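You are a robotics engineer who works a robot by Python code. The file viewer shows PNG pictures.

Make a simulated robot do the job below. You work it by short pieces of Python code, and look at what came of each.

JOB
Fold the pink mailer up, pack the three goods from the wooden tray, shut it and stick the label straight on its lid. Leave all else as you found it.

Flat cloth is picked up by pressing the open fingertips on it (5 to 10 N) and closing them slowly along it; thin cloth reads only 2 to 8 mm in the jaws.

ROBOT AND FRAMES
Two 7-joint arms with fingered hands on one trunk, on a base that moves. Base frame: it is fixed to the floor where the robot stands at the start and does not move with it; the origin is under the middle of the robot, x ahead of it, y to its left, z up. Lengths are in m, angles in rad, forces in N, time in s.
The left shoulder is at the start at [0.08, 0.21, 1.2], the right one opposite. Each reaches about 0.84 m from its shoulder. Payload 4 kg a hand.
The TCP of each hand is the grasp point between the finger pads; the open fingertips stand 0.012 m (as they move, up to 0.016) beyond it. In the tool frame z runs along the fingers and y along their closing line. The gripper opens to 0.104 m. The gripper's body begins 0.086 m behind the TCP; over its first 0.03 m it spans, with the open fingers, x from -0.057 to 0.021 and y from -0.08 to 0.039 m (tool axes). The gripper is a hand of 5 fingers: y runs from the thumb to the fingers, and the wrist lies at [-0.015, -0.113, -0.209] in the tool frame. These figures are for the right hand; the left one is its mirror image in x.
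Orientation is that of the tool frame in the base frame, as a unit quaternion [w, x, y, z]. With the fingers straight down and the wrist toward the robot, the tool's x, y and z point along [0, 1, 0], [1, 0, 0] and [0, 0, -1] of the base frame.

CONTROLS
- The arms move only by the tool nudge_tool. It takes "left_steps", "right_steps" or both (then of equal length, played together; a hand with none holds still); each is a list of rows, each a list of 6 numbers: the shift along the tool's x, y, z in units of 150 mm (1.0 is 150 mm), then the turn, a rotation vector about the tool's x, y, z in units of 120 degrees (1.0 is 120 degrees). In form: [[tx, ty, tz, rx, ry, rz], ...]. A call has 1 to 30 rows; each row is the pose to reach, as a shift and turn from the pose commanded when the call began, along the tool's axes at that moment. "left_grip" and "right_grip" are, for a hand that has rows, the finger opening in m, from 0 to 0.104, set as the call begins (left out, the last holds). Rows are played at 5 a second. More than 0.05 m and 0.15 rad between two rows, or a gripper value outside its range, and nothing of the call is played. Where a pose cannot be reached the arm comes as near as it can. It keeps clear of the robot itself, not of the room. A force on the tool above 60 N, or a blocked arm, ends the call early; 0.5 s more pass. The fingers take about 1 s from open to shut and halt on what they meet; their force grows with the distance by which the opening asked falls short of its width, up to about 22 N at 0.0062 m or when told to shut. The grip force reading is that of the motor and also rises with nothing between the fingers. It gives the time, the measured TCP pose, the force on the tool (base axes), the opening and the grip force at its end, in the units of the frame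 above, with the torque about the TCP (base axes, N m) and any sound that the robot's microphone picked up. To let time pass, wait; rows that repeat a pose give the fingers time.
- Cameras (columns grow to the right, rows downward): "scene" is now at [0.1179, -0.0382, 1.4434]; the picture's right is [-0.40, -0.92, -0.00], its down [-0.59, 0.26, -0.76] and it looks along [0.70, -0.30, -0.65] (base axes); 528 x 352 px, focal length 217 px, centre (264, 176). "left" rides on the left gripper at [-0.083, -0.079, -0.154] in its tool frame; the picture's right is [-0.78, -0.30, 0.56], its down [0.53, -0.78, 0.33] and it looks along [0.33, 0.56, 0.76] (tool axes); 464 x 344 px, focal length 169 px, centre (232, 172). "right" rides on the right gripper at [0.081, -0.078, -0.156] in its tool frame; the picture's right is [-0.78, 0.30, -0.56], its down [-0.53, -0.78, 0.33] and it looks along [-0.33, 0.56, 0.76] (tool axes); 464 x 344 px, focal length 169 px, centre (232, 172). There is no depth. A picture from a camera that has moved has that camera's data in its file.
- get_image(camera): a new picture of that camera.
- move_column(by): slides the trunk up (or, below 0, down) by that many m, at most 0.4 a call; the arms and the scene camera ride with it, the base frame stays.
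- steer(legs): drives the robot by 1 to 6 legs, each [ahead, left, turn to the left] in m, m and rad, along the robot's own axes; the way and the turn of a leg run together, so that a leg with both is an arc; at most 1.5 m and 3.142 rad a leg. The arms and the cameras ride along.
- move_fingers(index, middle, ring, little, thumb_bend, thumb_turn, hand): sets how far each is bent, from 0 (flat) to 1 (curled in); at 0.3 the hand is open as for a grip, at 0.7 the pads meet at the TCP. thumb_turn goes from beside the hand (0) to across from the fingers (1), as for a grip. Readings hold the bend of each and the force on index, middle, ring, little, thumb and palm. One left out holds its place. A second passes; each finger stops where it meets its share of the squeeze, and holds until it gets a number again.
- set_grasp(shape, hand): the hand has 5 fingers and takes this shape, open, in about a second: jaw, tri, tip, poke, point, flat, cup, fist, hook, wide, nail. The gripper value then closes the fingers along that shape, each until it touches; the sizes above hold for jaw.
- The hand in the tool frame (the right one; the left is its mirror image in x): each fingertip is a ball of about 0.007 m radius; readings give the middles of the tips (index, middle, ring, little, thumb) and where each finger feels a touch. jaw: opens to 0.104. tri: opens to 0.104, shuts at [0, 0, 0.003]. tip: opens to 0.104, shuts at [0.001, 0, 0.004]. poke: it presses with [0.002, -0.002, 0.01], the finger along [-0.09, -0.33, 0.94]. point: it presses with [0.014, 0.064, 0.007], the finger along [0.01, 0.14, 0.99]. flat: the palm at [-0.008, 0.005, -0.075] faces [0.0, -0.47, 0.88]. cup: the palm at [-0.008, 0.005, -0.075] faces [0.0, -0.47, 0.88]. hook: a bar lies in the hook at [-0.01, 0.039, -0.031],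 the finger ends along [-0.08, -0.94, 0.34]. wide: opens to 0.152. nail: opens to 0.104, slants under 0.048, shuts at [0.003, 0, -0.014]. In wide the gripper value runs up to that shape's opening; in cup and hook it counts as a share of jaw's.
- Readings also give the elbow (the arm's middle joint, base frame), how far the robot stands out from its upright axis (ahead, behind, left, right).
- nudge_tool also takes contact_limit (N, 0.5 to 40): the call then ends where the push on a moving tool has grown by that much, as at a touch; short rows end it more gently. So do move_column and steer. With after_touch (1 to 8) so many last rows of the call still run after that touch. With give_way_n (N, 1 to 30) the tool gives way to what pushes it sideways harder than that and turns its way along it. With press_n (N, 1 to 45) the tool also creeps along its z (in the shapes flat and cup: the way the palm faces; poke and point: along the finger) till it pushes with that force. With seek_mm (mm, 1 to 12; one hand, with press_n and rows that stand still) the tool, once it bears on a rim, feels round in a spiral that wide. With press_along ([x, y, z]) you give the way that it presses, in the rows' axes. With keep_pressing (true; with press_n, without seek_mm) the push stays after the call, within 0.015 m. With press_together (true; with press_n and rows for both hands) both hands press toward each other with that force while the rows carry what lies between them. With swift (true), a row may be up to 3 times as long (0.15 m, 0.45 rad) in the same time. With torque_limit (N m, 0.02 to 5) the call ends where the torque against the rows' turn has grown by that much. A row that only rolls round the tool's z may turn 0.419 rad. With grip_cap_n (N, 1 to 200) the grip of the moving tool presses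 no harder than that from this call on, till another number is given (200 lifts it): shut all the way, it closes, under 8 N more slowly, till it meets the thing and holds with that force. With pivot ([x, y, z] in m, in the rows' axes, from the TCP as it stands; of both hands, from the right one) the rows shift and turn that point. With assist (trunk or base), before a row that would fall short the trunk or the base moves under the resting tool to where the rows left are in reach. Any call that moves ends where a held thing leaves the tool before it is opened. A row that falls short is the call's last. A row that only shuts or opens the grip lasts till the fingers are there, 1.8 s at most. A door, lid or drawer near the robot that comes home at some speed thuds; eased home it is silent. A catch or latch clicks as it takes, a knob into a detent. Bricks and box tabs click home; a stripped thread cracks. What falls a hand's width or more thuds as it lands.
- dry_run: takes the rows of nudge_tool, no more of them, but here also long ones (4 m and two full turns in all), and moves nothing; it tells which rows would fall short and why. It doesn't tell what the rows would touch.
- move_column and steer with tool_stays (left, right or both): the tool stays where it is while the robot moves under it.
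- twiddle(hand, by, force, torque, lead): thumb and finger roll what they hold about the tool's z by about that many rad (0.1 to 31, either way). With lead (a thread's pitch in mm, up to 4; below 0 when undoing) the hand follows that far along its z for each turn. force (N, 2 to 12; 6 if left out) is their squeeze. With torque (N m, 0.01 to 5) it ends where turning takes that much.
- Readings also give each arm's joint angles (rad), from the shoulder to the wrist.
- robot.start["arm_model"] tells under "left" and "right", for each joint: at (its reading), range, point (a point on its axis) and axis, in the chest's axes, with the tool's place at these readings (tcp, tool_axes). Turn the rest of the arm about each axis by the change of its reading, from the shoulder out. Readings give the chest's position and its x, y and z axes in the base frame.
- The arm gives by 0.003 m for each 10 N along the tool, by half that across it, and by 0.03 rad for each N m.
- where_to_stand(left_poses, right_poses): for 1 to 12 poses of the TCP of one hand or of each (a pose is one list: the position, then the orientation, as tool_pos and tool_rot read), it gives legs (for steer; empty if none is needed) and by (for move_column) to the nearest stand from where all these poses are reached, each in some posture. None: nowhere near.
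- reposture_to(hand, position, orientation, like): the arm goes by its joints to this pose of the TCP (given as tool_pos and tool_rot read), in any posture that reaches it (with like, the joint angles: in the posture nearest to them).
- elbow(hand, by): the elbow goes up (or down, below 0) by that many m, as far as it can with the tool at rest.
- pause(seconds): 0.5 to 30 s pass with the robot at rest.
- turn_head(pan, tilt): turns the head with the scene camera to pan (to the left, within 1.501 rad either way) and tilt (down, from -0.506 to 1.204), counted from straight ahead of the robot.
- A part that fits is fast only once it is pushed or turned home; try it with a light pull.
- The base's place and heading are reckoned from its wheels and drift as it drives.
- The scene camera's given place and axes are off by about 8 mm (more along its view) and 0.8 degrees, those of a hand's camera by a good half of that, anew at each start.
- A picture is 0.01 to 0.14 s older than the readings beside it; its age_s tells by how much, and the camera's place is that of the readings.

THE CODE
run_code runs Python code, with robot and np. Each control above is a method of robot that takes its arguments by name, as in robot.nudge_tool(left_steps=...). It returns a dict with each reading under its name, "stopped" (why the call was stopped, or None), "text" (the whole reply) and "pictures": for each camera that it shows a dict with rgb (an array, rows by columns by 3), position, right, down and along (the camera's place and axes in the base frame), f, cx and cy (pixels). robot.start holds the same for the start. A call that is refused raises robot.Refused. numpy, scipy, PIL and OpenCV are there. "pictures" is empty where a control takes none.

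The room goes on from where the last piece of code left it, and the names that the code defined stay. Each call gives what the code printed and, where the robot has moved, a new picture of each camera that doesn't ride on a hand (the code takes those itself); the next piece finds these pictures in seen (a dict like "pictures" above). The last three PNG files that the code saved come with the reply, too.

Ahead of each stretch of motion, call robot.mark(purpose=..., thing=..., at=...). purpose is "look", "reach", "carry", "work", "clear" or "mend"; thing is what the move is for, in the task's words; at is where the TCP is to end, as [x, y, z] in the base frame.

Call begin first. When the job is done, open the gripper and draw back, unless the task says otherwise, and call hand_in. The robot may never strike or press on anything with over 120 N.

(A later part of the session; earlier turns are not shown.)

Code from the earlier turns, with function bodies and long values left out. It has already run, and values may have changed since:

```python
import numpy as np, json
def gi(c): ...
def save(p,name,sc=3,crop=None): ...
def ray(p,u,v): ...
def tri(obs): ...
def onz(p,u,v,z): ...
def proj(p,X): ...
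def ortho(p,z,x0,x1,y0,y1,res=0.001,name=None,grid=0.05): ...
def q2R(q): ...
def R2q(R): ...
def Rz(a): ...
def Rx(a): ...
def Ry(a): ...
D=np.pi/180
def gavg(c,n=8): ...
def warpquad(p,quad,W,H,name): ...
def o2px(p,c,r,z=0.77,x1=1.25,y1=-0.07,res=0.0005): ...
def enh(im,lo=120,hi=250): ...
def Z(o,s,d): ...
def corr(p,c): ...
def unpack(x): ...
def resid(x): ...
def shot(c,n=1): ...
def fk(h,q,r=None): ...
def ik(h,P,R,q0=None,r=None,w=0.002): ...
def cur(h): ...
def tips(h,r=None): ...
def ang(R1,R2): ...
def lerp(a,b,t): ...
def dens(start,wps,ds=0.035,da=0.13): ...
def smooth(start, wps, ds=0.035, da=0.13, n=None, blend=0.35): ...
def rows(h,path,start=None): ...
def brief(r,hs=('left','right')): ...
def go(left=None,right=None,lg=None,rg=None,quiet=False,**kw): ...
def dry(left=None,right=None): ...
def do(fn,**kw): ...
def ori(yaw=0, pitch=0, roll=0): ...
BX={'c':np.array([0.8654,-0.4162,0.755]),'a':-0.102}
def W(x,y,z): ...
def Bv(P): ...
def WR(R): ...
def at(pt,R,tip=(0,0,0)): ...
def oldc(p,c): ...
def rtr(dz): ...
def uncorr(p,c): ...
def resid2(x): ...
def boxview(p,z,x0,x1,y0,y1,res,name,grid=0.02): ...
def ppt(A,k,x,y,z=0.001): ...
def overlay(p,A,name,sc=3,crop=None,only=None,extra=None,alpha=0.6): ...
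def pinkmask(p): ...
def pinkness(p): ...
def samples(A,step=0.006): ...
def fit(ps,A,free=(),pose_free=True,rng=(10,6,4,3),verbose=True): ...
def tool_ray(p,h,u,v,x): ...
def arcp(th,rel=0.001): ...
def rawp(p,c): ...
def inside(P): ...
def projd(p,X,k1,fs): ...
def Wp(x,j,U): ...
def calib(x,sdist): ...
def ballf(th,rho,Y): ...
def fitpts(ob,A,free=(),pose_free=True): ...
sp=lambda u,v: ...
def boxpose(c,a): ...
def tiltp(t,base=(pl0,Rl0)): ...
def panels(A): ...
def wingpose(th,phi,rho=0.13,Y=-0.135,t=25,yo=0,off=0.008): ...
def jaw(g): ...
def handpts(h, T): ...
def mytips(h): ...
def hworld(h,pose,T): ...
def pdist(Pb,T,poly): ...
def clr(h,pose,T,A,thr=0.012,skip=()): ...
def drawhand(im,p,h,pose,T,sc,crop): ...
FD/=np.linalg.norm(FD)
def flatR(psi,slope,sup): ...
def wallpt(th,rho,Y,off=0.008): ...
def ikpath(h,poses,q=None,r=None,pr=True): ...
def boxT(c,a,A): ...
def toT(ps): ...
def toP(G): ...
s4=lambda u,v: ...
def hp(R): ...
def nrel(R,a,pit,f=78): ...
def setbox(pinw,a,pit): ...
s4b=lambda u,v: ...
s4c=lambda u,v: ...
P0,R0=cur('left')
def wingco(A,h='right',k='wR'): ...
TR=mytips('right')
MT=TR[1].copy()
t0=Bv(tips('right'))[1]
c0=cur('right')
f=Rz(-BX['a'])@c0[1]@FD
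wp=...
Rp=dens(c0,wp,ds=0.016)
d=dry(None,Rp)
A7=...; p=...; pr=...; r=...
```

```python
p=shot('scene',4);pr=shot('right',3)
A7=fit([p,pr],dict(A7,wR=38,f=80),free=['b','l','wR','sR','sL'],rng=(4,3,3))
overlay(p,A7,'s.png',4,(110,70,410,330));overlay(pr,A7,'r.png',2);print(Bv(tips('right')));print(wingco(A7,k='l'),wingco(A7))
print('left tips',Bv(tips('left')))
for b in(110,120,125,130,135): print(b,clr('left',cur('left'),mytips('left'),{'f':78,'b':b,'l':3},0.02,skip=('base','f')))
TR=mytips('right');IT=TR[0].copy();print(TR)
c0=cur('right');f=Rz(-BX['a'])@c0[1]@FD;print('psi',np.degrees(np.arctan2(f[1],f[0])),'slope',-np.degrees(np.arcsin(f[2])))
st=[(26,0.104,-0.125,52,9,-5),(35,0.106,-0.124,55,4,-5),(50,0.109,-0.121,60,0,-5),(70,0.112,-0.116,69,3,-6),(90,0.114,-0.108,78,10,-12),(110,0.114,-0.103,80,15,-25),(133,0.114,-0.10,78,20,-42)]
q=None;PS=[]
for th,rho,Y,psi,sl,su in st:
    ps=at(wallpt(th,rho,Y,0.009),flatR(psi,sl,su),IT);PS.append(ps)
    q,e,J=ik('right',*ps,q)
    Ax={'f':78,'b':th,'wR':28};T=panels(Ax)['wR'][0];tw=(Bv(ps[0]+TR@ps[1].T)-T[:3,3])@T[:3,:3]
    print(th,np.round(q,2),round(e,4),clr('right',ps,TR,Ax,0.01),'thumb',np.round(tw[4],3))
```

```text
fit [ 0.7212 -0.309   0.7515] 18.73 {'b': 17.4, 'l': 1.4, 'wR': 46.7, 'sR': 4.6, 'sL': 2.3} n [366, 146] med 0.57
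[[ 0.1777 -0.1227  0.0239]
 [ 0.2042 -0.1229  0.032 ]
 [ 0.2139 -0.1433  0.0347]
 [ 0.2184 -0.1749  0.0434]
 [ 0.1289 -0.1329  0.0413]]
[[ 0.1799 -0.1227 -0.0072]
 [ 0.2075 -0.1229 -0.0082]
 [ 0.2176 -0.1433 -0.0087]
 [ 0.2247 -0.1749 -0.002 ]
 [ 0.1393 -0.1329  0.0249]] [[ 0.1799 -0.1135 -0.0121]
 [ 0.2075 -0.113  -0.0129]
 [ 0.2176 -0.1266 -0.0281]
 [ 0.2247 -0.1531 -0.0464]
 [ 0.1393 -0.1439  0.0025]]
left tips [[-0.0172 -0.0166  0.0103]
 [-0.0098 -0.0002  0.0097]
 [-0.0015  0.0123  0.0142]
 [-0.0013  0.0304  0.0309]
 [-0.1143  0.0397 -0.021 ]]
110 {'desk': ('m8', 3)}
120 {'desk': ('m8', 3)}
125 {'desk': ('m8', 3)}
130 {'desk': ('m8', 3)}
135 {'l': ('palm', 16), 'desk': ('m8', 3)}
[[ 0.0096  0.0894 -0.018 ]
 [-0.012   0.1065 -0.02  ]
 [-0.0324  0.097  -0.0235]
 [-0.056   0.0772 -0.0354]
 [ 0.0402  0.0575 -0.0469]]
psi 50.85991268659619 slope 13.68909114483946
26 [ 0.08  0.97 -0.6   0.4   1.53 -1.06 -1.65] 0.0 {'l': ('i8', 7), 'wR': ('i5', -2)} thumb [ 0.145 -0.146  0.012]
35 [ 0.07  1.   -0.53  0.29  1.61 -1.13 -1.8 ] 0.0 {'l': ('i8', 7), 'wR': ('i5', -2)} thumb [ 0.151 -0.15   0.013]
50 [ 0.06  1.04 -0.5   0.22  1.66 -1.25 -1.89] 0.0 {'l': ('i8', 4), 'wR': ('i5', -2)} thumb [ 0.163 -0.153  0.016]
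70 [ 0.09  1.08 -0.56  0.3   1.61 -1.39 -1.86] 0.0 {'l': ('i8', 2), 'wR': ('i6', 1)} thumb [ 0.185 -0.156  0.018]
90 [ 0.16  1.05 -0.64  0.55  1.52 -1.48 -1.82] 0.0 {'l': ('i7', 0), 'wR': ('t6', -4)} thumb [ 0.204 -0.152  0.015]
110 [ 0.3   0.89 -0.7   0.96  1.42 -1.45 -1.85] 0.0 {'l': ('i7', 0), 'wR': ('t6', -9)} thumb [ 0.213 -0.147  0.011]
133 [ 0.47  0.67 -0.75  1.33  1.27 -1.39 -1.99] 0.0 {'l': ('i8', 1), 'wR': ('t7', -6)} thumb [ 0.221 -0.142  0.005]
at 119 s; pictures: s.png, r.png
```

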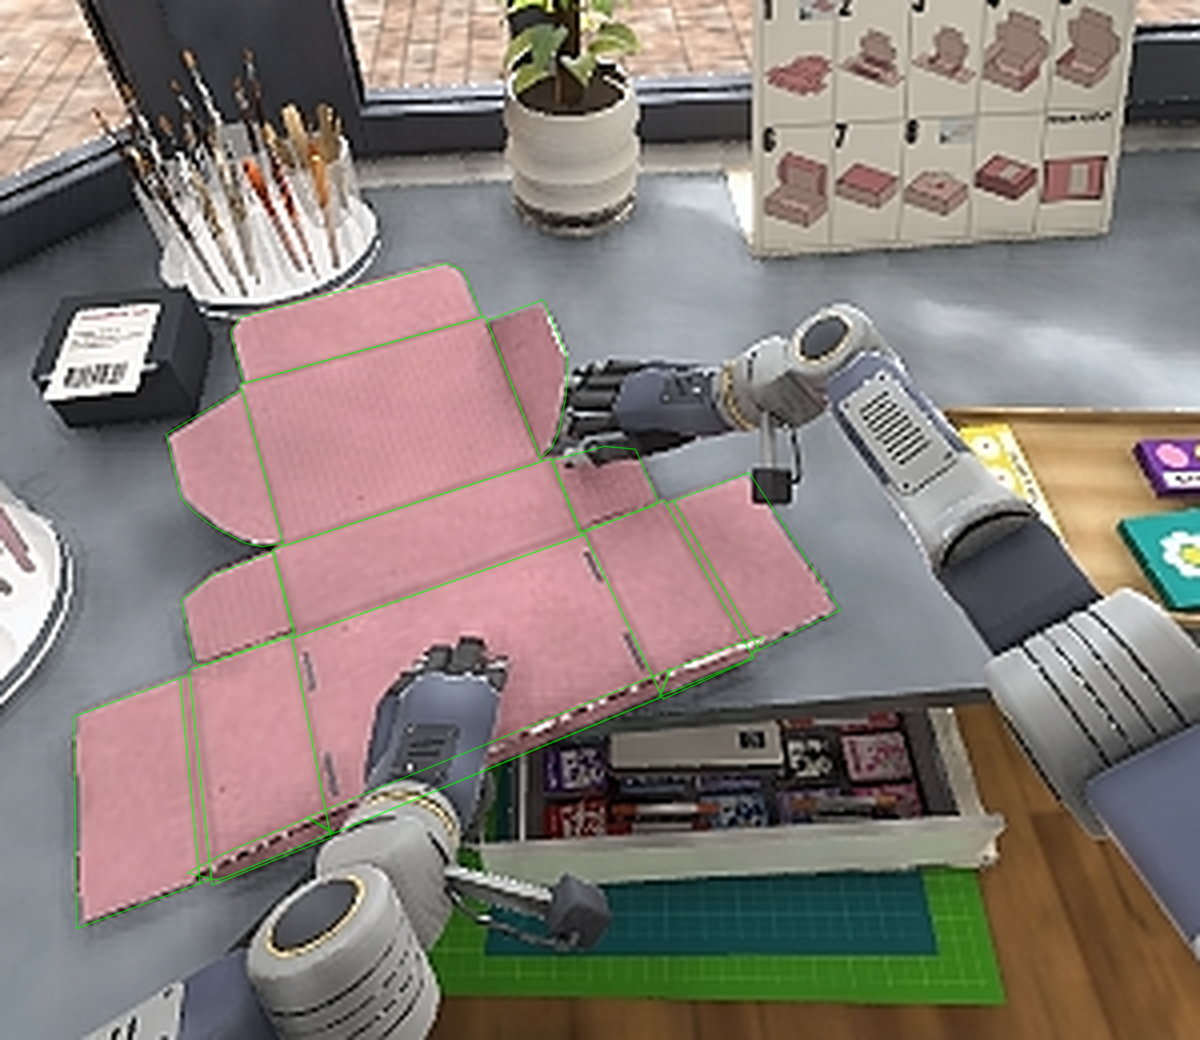

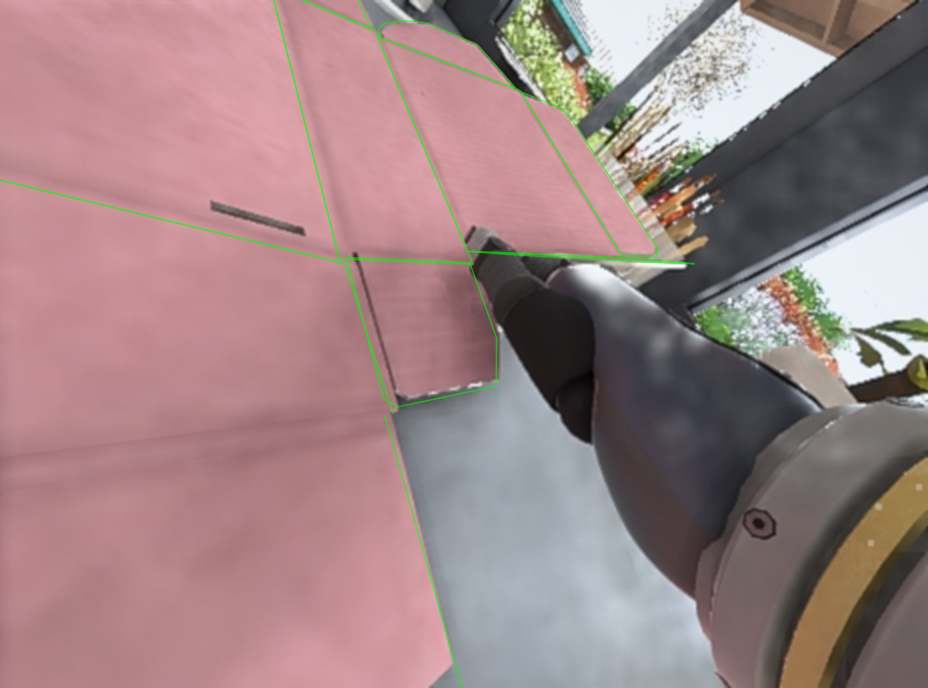

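```python
st=[(24,0.102,-0.125,52,10,-5),(35,0.104,-0.124,55,5,-5),(50,0.107,-0.122,60,1,-5),(70,0.110,-0.117,68,3,-6),(90,0.112,-0.108,78,10,-12)]
PS=[at(wallpt(th,rho,Y,0.009),flatR(psi,sl,su),IT) for th,rho,Y,psi,sl,su in st]
Rp=smooth(cur('right'),PS,ds=0.018,da=0.1,blend=0.15);print(len(Rp))
d=dry(None,Rp)
if 'every row' in d['text']:
    robot.mark(purpose='work',thing='mailer back wall and lid, folded up',at=list(PS[-1][0]))
    r=go(right=Rp)
    p=shot('scene',3);pr=shot('right',2)
    A8=fit([p],dict(A7,b=85,l=5,wR=35),free=['b','l','wR'],rng=(8,6,4,3,3))
    overlay(p,A8,'s.png',4,(110,70,410,330));overlay(pr,A8,'r.png',2);print(Bv(tips('right')));print(wingco(A8,k='l'))
```

```text
8
DRY every row is in reach
right fingertips at the last pose, as now bent (base frame): [[0.836, -0.378, 0.863], [0.853, -0.36, 0.875], [0.873, -0.367, 0.88], [0.899, -0.386, 0.89], [0.81, -0.423, 0.875]]
t 121.2 stopped: None
  left pos [0.6546, -0.3168, 0.7468] F [-6.5, 5.9, 20.6] T [-0.04, -1.36, 0.35] gap 0.1032 ff [0.0, 20.5, 0.1, 0.1, 0.0, 0.1] q [-1.513, -0.543, 0.55, 2.037, 2.587, 1.094, -1.965]
  right pos [0.867, -0.4532, 0.8254] F [1.8, 0.1, -2.2] T [0.02, 0.06, -0.08] gap 0.0433 ff [2.3, 0.0, 0.0, 0.0, 1.0, 0.1] q [0.168, 1.044, -0.682, 0.588, 1.55, -1.47, -1.812]
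  > left_still pressing with: 22
  > left_touch: [-, [0.0091, 0.0617, 0.012], -, -, -]
  > right_touch: [[0.0162, 0.0535, -0.0534], -, -, -, [0.0249, 0.0268, -0.0648]]
  > right joints allow a turn about the tool's z of: [4.189, -0.349]
fit [ 0.7212 -0.3102  0.7515] 18.97 {'b': 88.3, 'l': 4.4, 'wR': 24.1} n [346] med 0.38
[[ 0.0924 -0.1021  0.1152]
 [ 0.1045 -0.087   0.1288]
 [ 0.1261 -0.1021  0.1316]
 [ 0.144  -0.1279  0.1417]
 [ 0.0456 -0.1348  0.1254]]
[[ 0.1927 -0.1021 -0.0119]
 [ 0.2057 -0.087  -0.0247]
 [ 0.2074 -0.1021 -0.0463]
 [ 0.2167 -0.1279 -0.0647]
 [ 0.205  -0.1348  0.0343]]
at 121 s; pictures: scene, s.png, r.png
```

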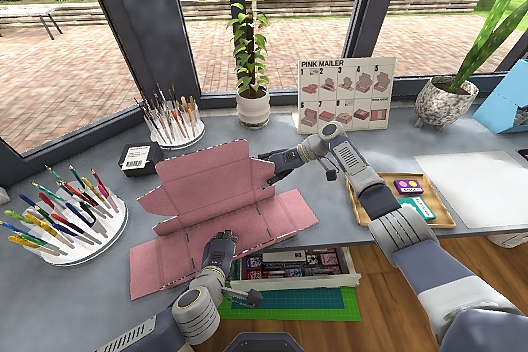

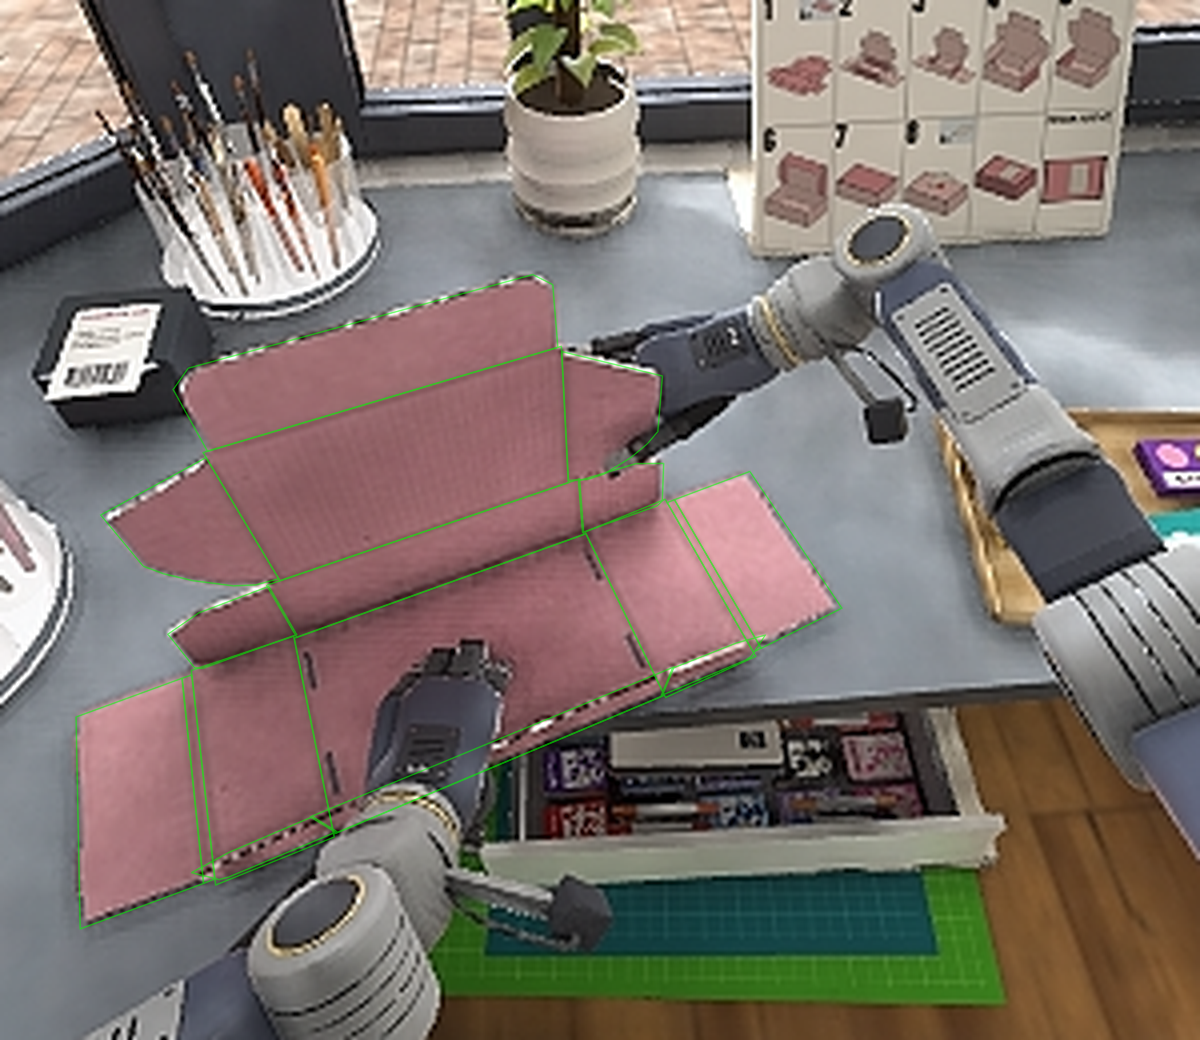

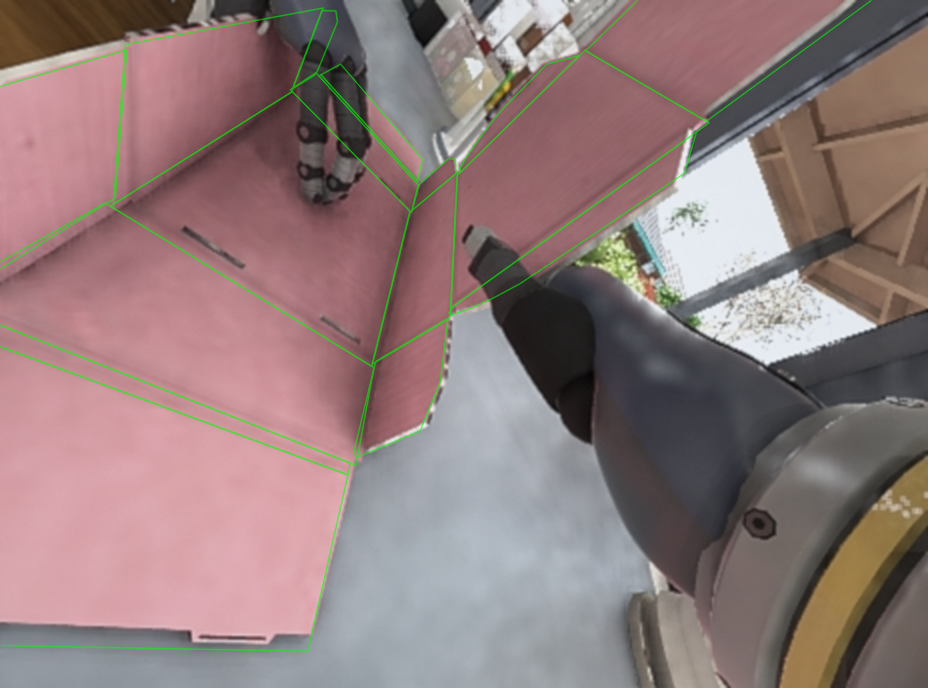

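```python
TR=mytips('right');IT=TR[0].copy()
st=[(105,0.115,-0.101,79,12,-24),(120,0.115,-0.099,78,14,-38),(139,0.115,-0.098,75,16,-54)]
PS=[];q=None
for th,rho,Y,psi,sl,su in st:
    ps=at(wallpt(th,rho,Y,0.009),flatR(psi,sl,su),IT);PS.append(ps)
    q,e,J=ik('right',*ps,q)
    Ax={'f':78,'b':th-3,'l':4,'wR':18};T=panels(Ax)['wR'][0];tw=(Bv(ps[0]+TR@ps[1].T)-T[:3,3])@T[:3,:3]
    print(th,np.round(q,2),round(e,4),clr('right',ps,TR,Ax,0.02),'thumb',np.round(tw[4],3))
print('now',clr('right',cur('right'),TR,A8,0.02))
Rp=smooth(cur('right'),PS,ds=0.016,da=0.1,blend=0.15);print(len(Rp))
d=dry(None,Rp)
if 'every row' in d['text']:
    robot.mark(purpose='work',thing='mailer back wall, overbent to set its crease',at=list(PS[-1][0]))
    r=go(right=Rp,contact_limit=None) if False else go(right=Rp)
    p=shot('scene',3);pr=shot('right',2)
    A9=fit([p],dict(A8,b=134,l=5,wR=20),free=['b','l','wR'],rng=(8,6,4,3,3))
    overlay(p,A9,'s.png',4,(110,110,410,352));overlay(pr,A9,'r.png',2);print(wingco(A9,k='l'))
```

```text
105 [ 0.31  0.89 -0.71  0.93  1.48 -1.43 -1.86] 0.0 {'l': ('i7', -5), 'wR': ('i6', -5)} thumb [ 0.21  -0.146  0.03 ]
120 [ 0.43  0.73 -0.73  1.19  1.4  -1.37 -2.  ] 0.0 {'l': ('i7', -4), 'wR': ('i6', -4)} thumb [ 0.214 -0.145  0.027]
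139 [ 0.58  0.5  -0.75  1.42  1.3  -1.31 -2.25] 0.0 {'l': ('i7', -3), 'wR': ('t5', -7)} thumb [ 0.219 -0.144  0.022]
now {'l': ('i7', 1), 'wR': ('t5', 0)}
8
DRY every row is in reach
right fingertips at the last pose, as now bent (base frame): [[0.751, -0.405, 0.832], [0.746, -0.386, 0.846], [0.763, -0.391, 0.865], [0.777, -0.408, 0.889], [0.724, -0.455, 0.822]]
t 123.5 stopped: None
  left pos [0.6565, -0.319, 0.7469] F [-7.8, 3.1, 23.4] T [-0.05, -1.5, 0.2] gap 0.1015 ff [0.1, 22.7, 0.1, 0.0, 0.1, 0.0] q [-1.513, -0.543, 0.545, 2.025, 2.578, 1.079, -1.958]
  right pos [0.8048, -0.4782, 0.8253] F [6.2, -0.2, 2.1] T [0.27, 0.23, -0.3] gap 0.0394 ff [5.5, 0.0, 0.1, 0.0, 2.6, 1.8] q [0.595, 0.51, -0.778, 1.422, 1.314, -1.297, -2.241]
  > left_still pressing with: 22
  > left_touch: [-, [0.0095, 0.0628, 0.011], -, -, -]
  > right_touch: [[0.0173, 0.0931, -0.0192], -, -, -, [0.0217, 0.018, -0.0707]]
  > right joints allow a turn about the tool's z of: [1.92, -3.665]
fit [ 0.7209 -0.3104  0.7515] 18.42 {'b': 93.0, 'l': -45.5, 'wR': 26.4} n [121] med 0.48
[[ 0.1012 -0.0973  0.0641]
 [ 0.1205 -0.0803  0.0697]
 [ 0.1448 -0.0905  0.0712]
 [ 0.169  -0.1102  0.0821]
 [ 0.072  -0.1383  0.0851]]
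at 123 s; pictures: scene, s.png, r.png
```

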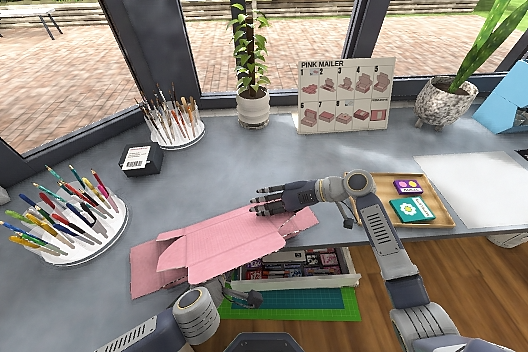

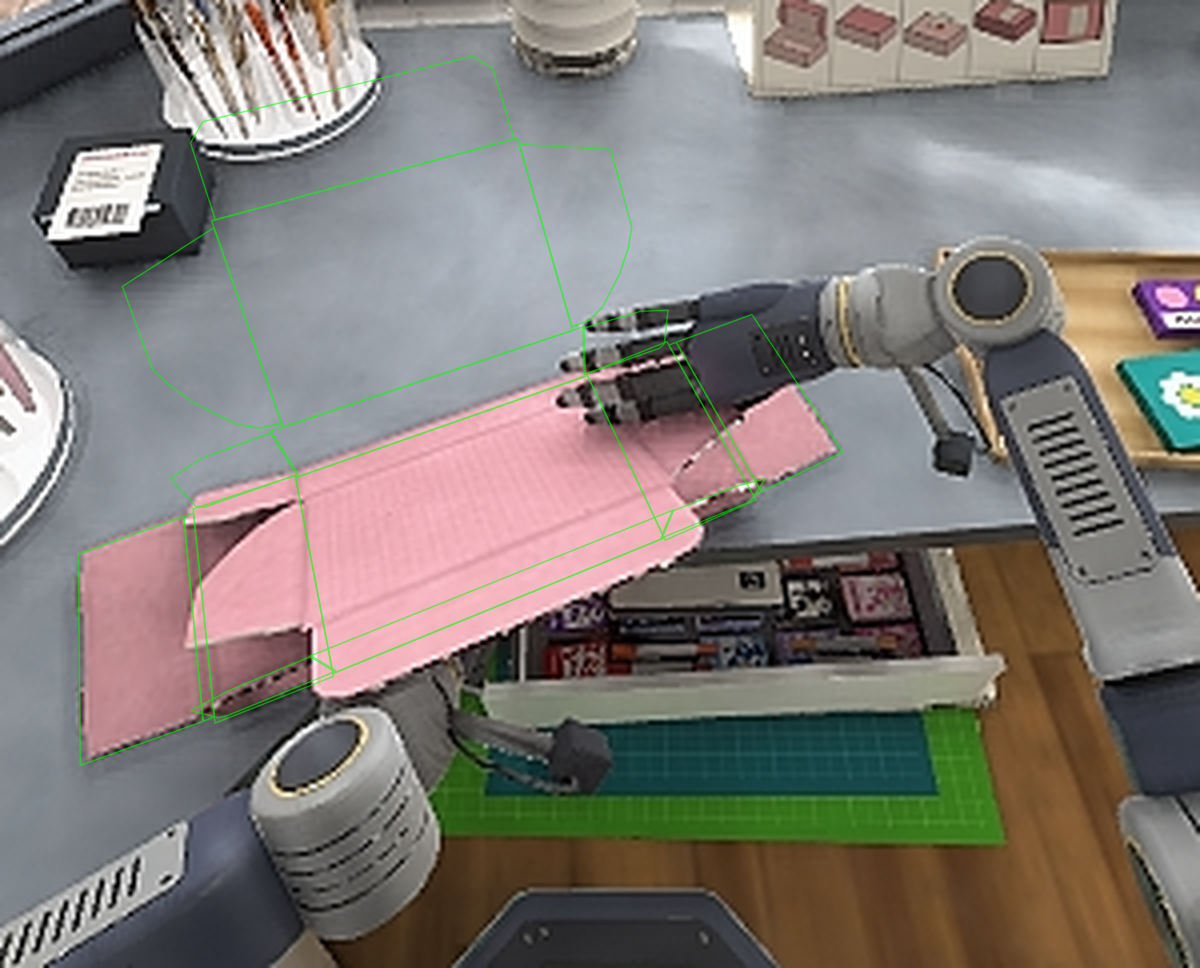

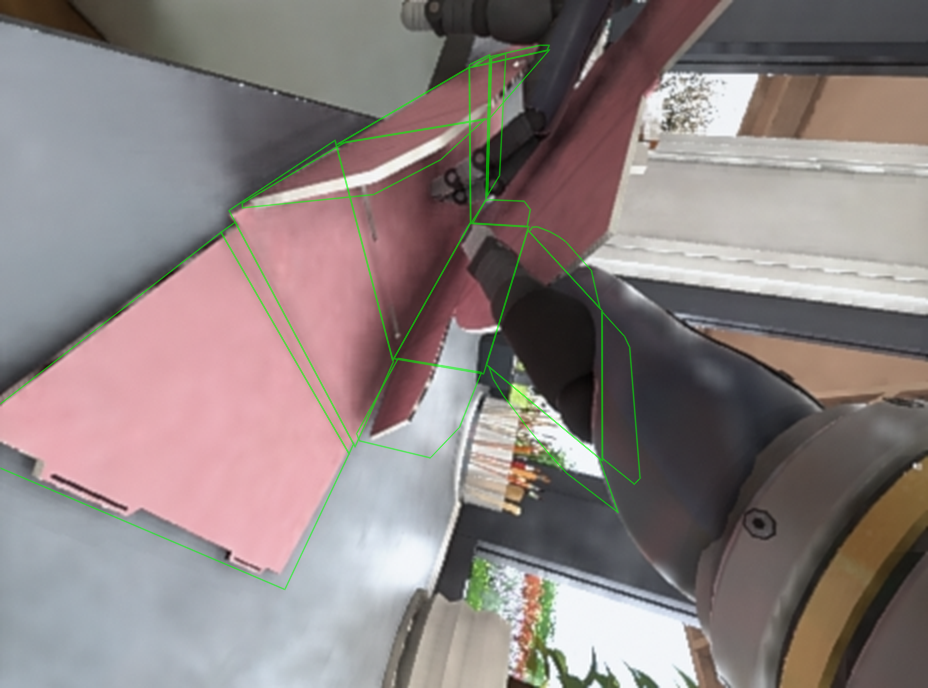

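```python
BX['c']=np.array([0.7211,-0.3103,0.7515]);BX['a']=18.7*D
ob=[(p,'l',(.311,.11),s4b(311,627)),(p,'wL',(.284,.18),s4b(186,646)),(p,'l',(.155,.1125),s4b(298,502)),(p,'l',(.311,-.11),s4b(672,484)),(p,'t',(.372,.104),s4b(318,692)),(p,'t',(.372,-.104),s4b(703,540)),(pr,'ebR',(.0825,-.194),np.array([371,436])/2),(pr,'ebR',(.138,-.1965),np.array([412,422])/2)]
A9=fitpts(ob,dict(A8,b=134,l=5,wR=10,t=0),free=['b','l','t','ebR'],pose_free=False)
overlay(p,A9,'s.png',4,(110,110,410,352));overlay(pr,A9,'r.png',2);print(wingco(A9,k='l'),clr('left',cur('left'),mytips('left'),A9,0.02))
```

```text
fitpts [ 0.7211 -0.3103  0.7515] 18.7 {'b': 137.8, 'l': 6.5, 't': 0.7, 'ebR': -9.5} [-2.1  0.7 -2.6  1.7  1.6  0.8 -0.7 -0.1 -1.3  1.6 -0.5 -1.1 -1.1  2.9
 -1.2  2.6]
[[ 0.1967 -0.0973 -0.0033]
 [ 0.1999 -0.0804 -0.0232]
 [ 0.1985 -0.0907 -0.0475]
 [ 0.2066 -0.1104 -0.0727]
 [ 0.2211 -0.1381  0.0233]] {'base': ('m8', -1), 'f': ('palm', -7), 'l': ('palm', 4), 't': ('wrist', 2), 'desk': ('m8', 1)}
at 123 s; pictures: s.png, r.png
```

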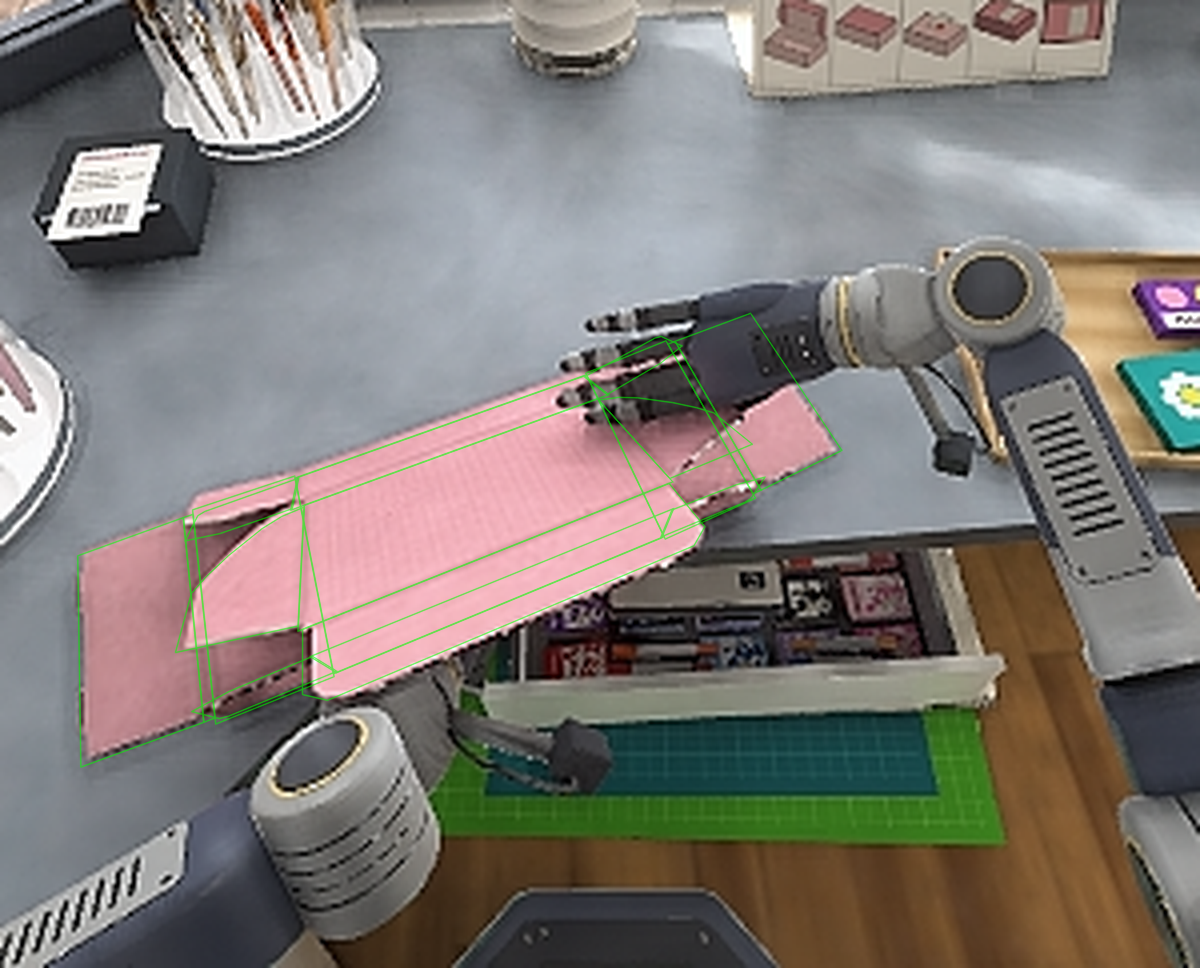

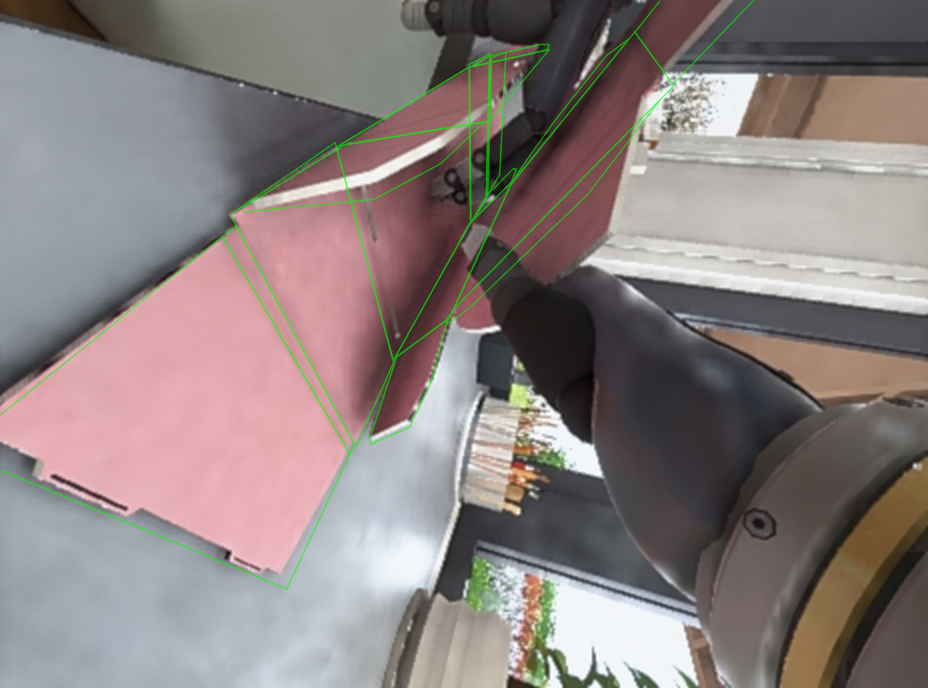

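```python
P0,R0=cur('left')
robot.mark(purpose='mend',thing='mailer turned back square while its back crease sets',at=list(cur('right')[0]+[-0.11,0.02,0]))
r=go(left=[(P0+[0,0,0.003],R0)]*2,press_n=10,press_along=list(R0.T@np.array([0,0,-1.])),keep_pressing=True)
piv=tips('left')[1].copy();piv[2]=0
def rotabout(ps,piv,a): return (piv+Rz(a)@(ps[0]-piv),Rz(a)@ps[1])
c0=cur('right');Rp=[rotabout(c0,piv,-a*D) for a in np.linspace(2,16,8)]
d=dry(None,Rp)
if 'every row' in d['text']:
    r=go(right=Rp)
    p=shot('scene',3);pr=shot('right',2)
    BX['c']=piv+Rz(-15*D)@(BX['c']-piv);BX['a']-=15*D
    overlay(p,A9,'s.png',4,(110,110,410,352));overlay(pr,A9,'r.png',2)
```

```text
t 124.2 stopped: None
  left pos [0.6553, -0.3181, 0.7488] F [-2.0, 1.1, 13.9] T [0.0, -0.91, 0.08] gap 0.1033 ff [0.0, 14.0, 0.1, 0.0, 0.1, 0.0] q [-1.517, -0.539, 0.565, 2.039, 2.616, 1.091, -1.993]
  right pos [0.805, -0.4783, 0.8252] F [5.9, 0.2, 3.1] T [0.27, 0.26, -0.36] gap 0.0399 ff [6.1, 0.0, 0.0, 0.0, 2.9, 1.9] q [0.595, 0.51, -0.778, 1.424, 1.316, -1.299, -2.234]
  > left_still pressing with: 10
  > left_touch: [-, [0.0091, 0.0613, 0.0121], -, -, -]
  > right_touch: [[0.0159, 0.0927, -0.0197], -, -, -, [0.0214, 0.0177, -0.0698]]
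  > left joints allow a turn about the tool's z of: [0.349, -5.411]
DRY every row is in reach
right fingertips at the last pose, as now bent (base frame): [[0.718, -0.41, 0.828], [0.726, -0.393, 0.846], [0.741, -0.402, 0.864], [0.75, -0.422, 0.889], [0.685, -0.453, 0.821]]
t 126.1 stopped: None
  left pos [0.6552, -0.3204, 0.7494] F [-3.6, 0.5, 8.5] T [-0.05, -0.69, 0.0] gap 0.1032 ff [0.0, 9.4, 0.1, 0.0, 0.3, 0.5] q [-1.52, -0.534, 0.579, 2.044, 2.644, 1.098, -2.019]
  right pos [0.7577, -0.4963, 0.8248] F [4.2, -1.1, 0.8] T [0.29, 0.12, 0.0] gap 0.0395 ff [3.8, 0.0, 0.0, 0.1, 3.6, 2.3] q [0.775, 0.162, -0.782, 1.773, 1.005, -1.271, -2.084]
  > left_still pressing with: 10
  > left_touch: [-, [0.0108, 0.0624, 0.0119], -, -, [-0.0042, -0.02, -0.0731]]
  > right_touch: [[0.0192, 0.0952, -0.0228], -, -, -, [0.0202, 0.0168, -0.0711]]
  > right joints allow a turn about the tool's z of: [1.396, -3.84]
at 126 s; pictures: scene, s.png, r.png
```

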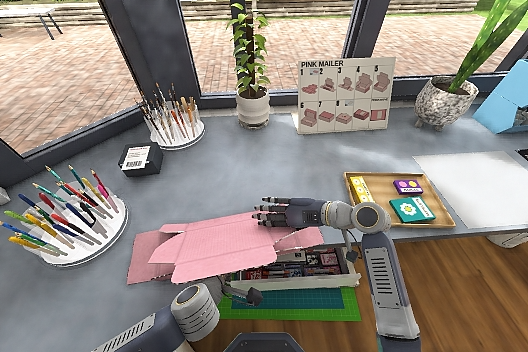

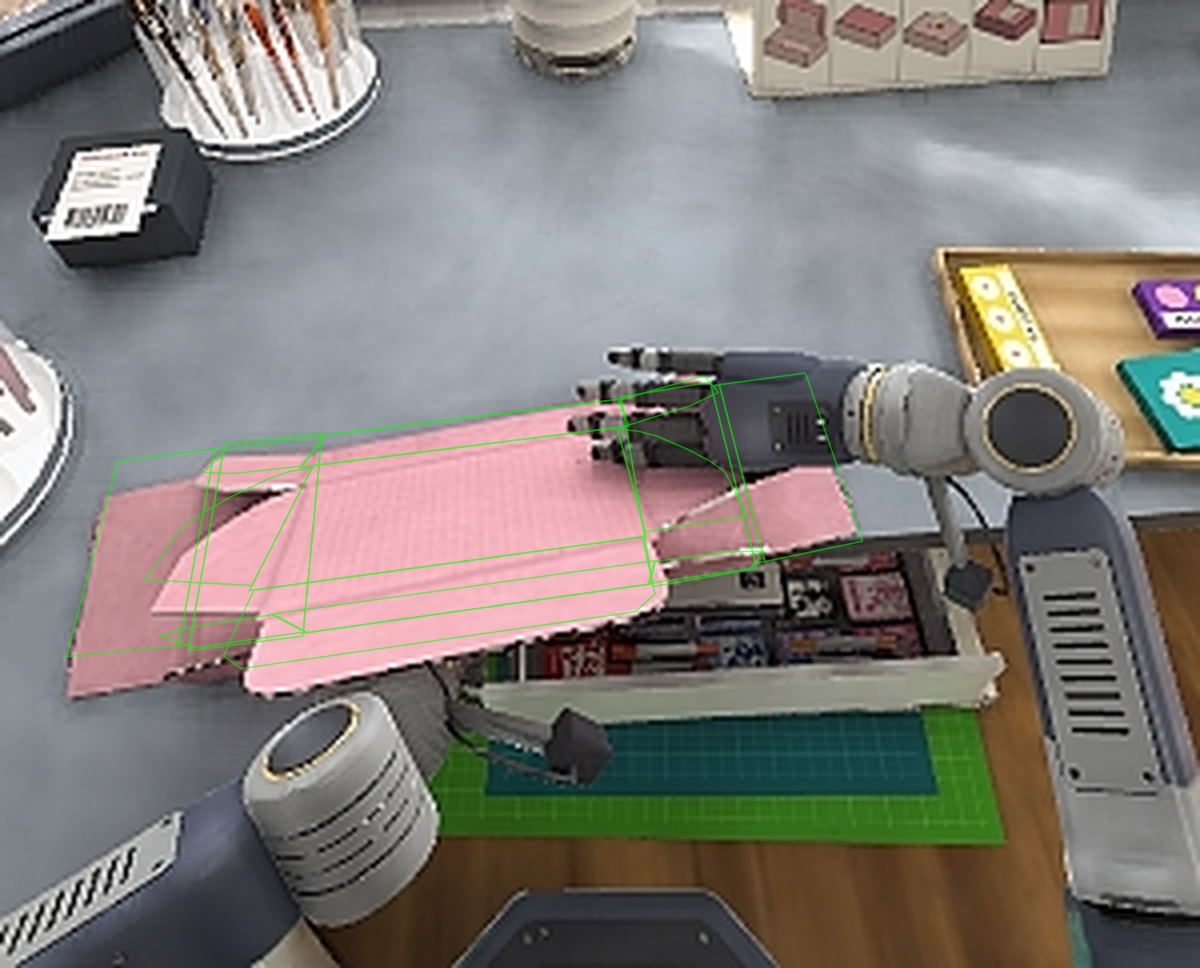

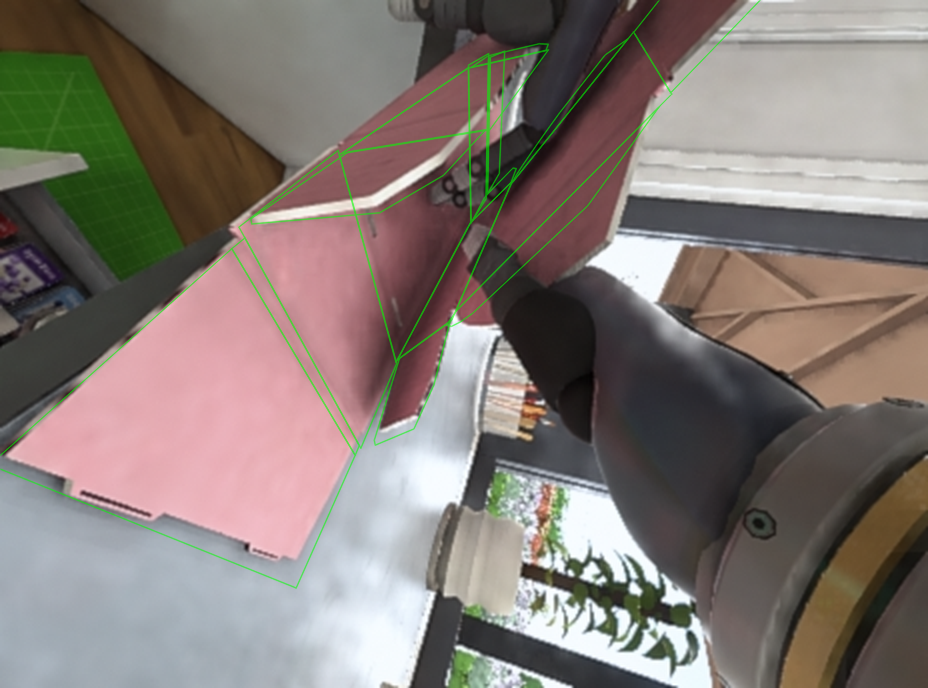

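```python
ob=[(p,'l',(.311,.11),s4b(263,613)),(p,'wL',(.284,.18),s4b(153,611)),(p,'l',(.155,.1125),s4b(298,490)),(p,'l',(.311,-.11),s4b(657,533)),(p,'iL',(-.0745,.281),s4b(68,696)),(p,'iL',(.0745,.281),s4b(107,497)),(p,'iR',(-.0745,-.281),s4b(857,536)),(pr,'iR',(-.0745,-.281),np.array([9,456])/2),(pr,'iR',(.0745,-.281),np.array([297,558])/2),(pr,'ebR',(.0825,-.194),np.array([378,432])/2),(pr,'ebR',(.138,-.1965),np.array([418,418])/2)]
A9=fitpts(ob,A9,free=['b','l','sR','ebR'])
overlay(p,A9,'s.png',4,(110,110,410,352));overlay(pr,A9,'r.png',2);print(wingco(A9,k='l'),clr('left',cur('left'),mytips('left'),A9,0.02),Bv(tips('left')))
```

```text
fitpts [ 0.7149 -0.3062  0.7515] 7.13 {'b': 138.4, 'l': 5.9, 'sR': -0.0, 'ebR': -8.1} [-3.1  0.7 -4.4  0.2  0.7 -1.2 -3.8  1.4 -3.4 -0.4 -2.6 -1.5 -1.2  0.1
 -0.5  2.5 -1.1  1.2  0.8 -0.9 -0.4 -0.2]
[[ 0.2008 -0.1005 -0.0024]
 [ 0.1992 -0.087  -0.0241]
 [ 0.1982 -0.0983 -0.048 ]
 [ 0.2073 -0.1186 -0.0724]
 [ 0.2235 -0.1417  0.0245]] {'base': ('m8', -1), 'f': ('palm', -3), 'l': ('palm', 2), 't': ('wrist', -1), 'desk': ('m8', 1)} [[-0.0075 -0.0279  0.0087]
 [-0.002  -0.0115  0.0078]
 [ 0.001   0.0031  0.0117]
 [-0.0008  0.0202  0.0291]
 [-0.1161  0.0097 -0.0187]]
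at 126 s; pictures: s.png, r.png
```

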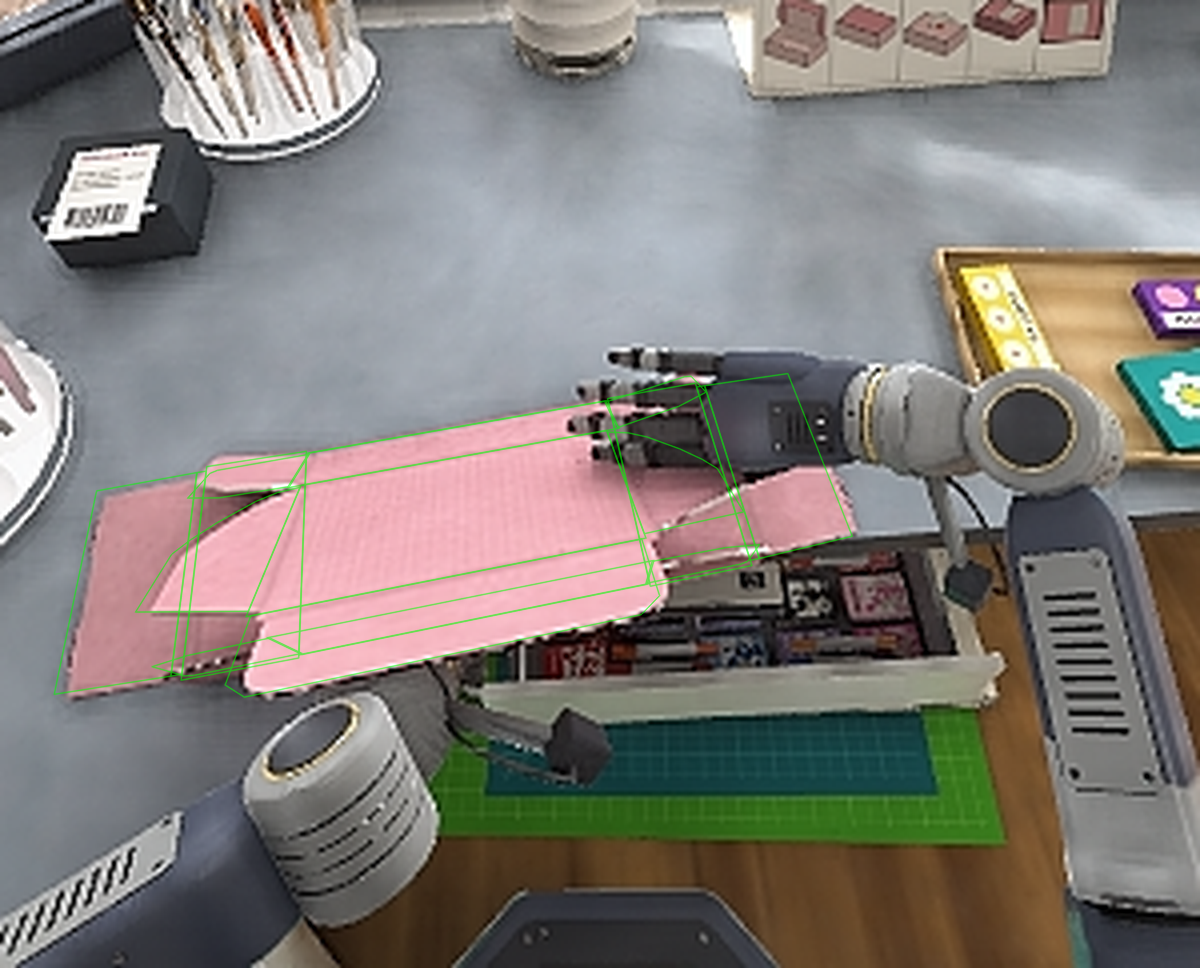

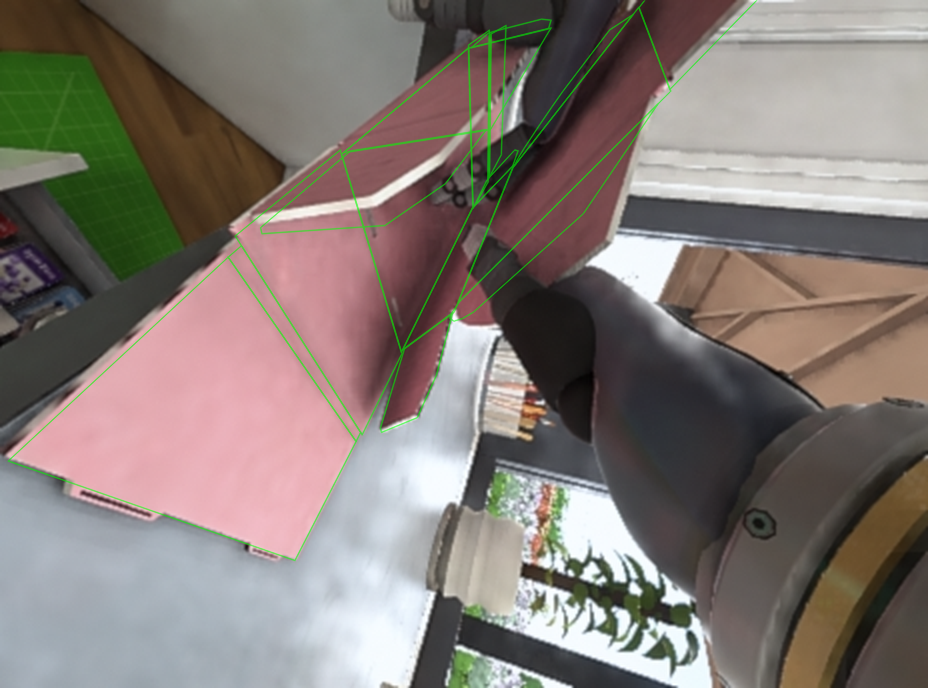

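```python
piv=tips('left')[1].copy();piv[2]=0
c0=cur('right');Rp=[rotabout(c0,piv,-a*D) for a in np.linspace(2,19,10)]
d=dry(None,Rp)
if 'every row' in d['text']:
    r=go(right=Rp)
    p=shot('scene',3);pr=shot('right',2)
    BX['c']=piv+Rz(-14.5*D)@(BX['c']-piv)+[-0.008,-0.003,0];BX['a']-=14.5*D
    overlay(p,A9,'s.png',4,(110,110,410,352));overlay(pr,A9,'r.png',2)
```

```text
DRY every row is in reach
right fingertips at the last pose, as now bent (base frame): [[0.684, -0.404, 0.829], [0.701, -0.393, 0.846], [0.712, -0.407, 0.864], [0.714, -0.429, 0.889], [0.642, -0.437, 0.82]]
t 128.5 stopped: None
  left pos [0.654, -0.3184, 0.749] F [-2.9, 1.1, 10.6] T [-0.11, -0.86, -0.01] gap 0.0986 ff [0.0, 10.8, 0.1, 0.0, 0.7, 1.7] q [-1.518, -0.538, 0.571, 2.042, 2.632, 1.091, -2.005]
  right pos [0.6973, -0.5026, 0.8244] F [2.7, -1.7, 3.1] T [0.44, 0.08, -0.06] gap 0.0394 ff [4.7, 0.0, 0.1, 0.1, 4.0, 2.6] q [0.84, -0.367, -0.714, 2.091, 0.628, -1.155, -2.108]
  > left_still pressing with: 10
  > left_touch: [-, [0.0094, 0.0623, 0.011], -, -, [-0.0102, -0.0165, -0.0814]]
  > right_touch: [[0.0193, 0.0814, -0.0349], -, -, -, [0.0212, 0.0162, -0.0716]]
  > right joints allow a turn about the tool's z of: [0.0, -3.84]
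at 128 s; pictures: scene, s.png, r.png
```

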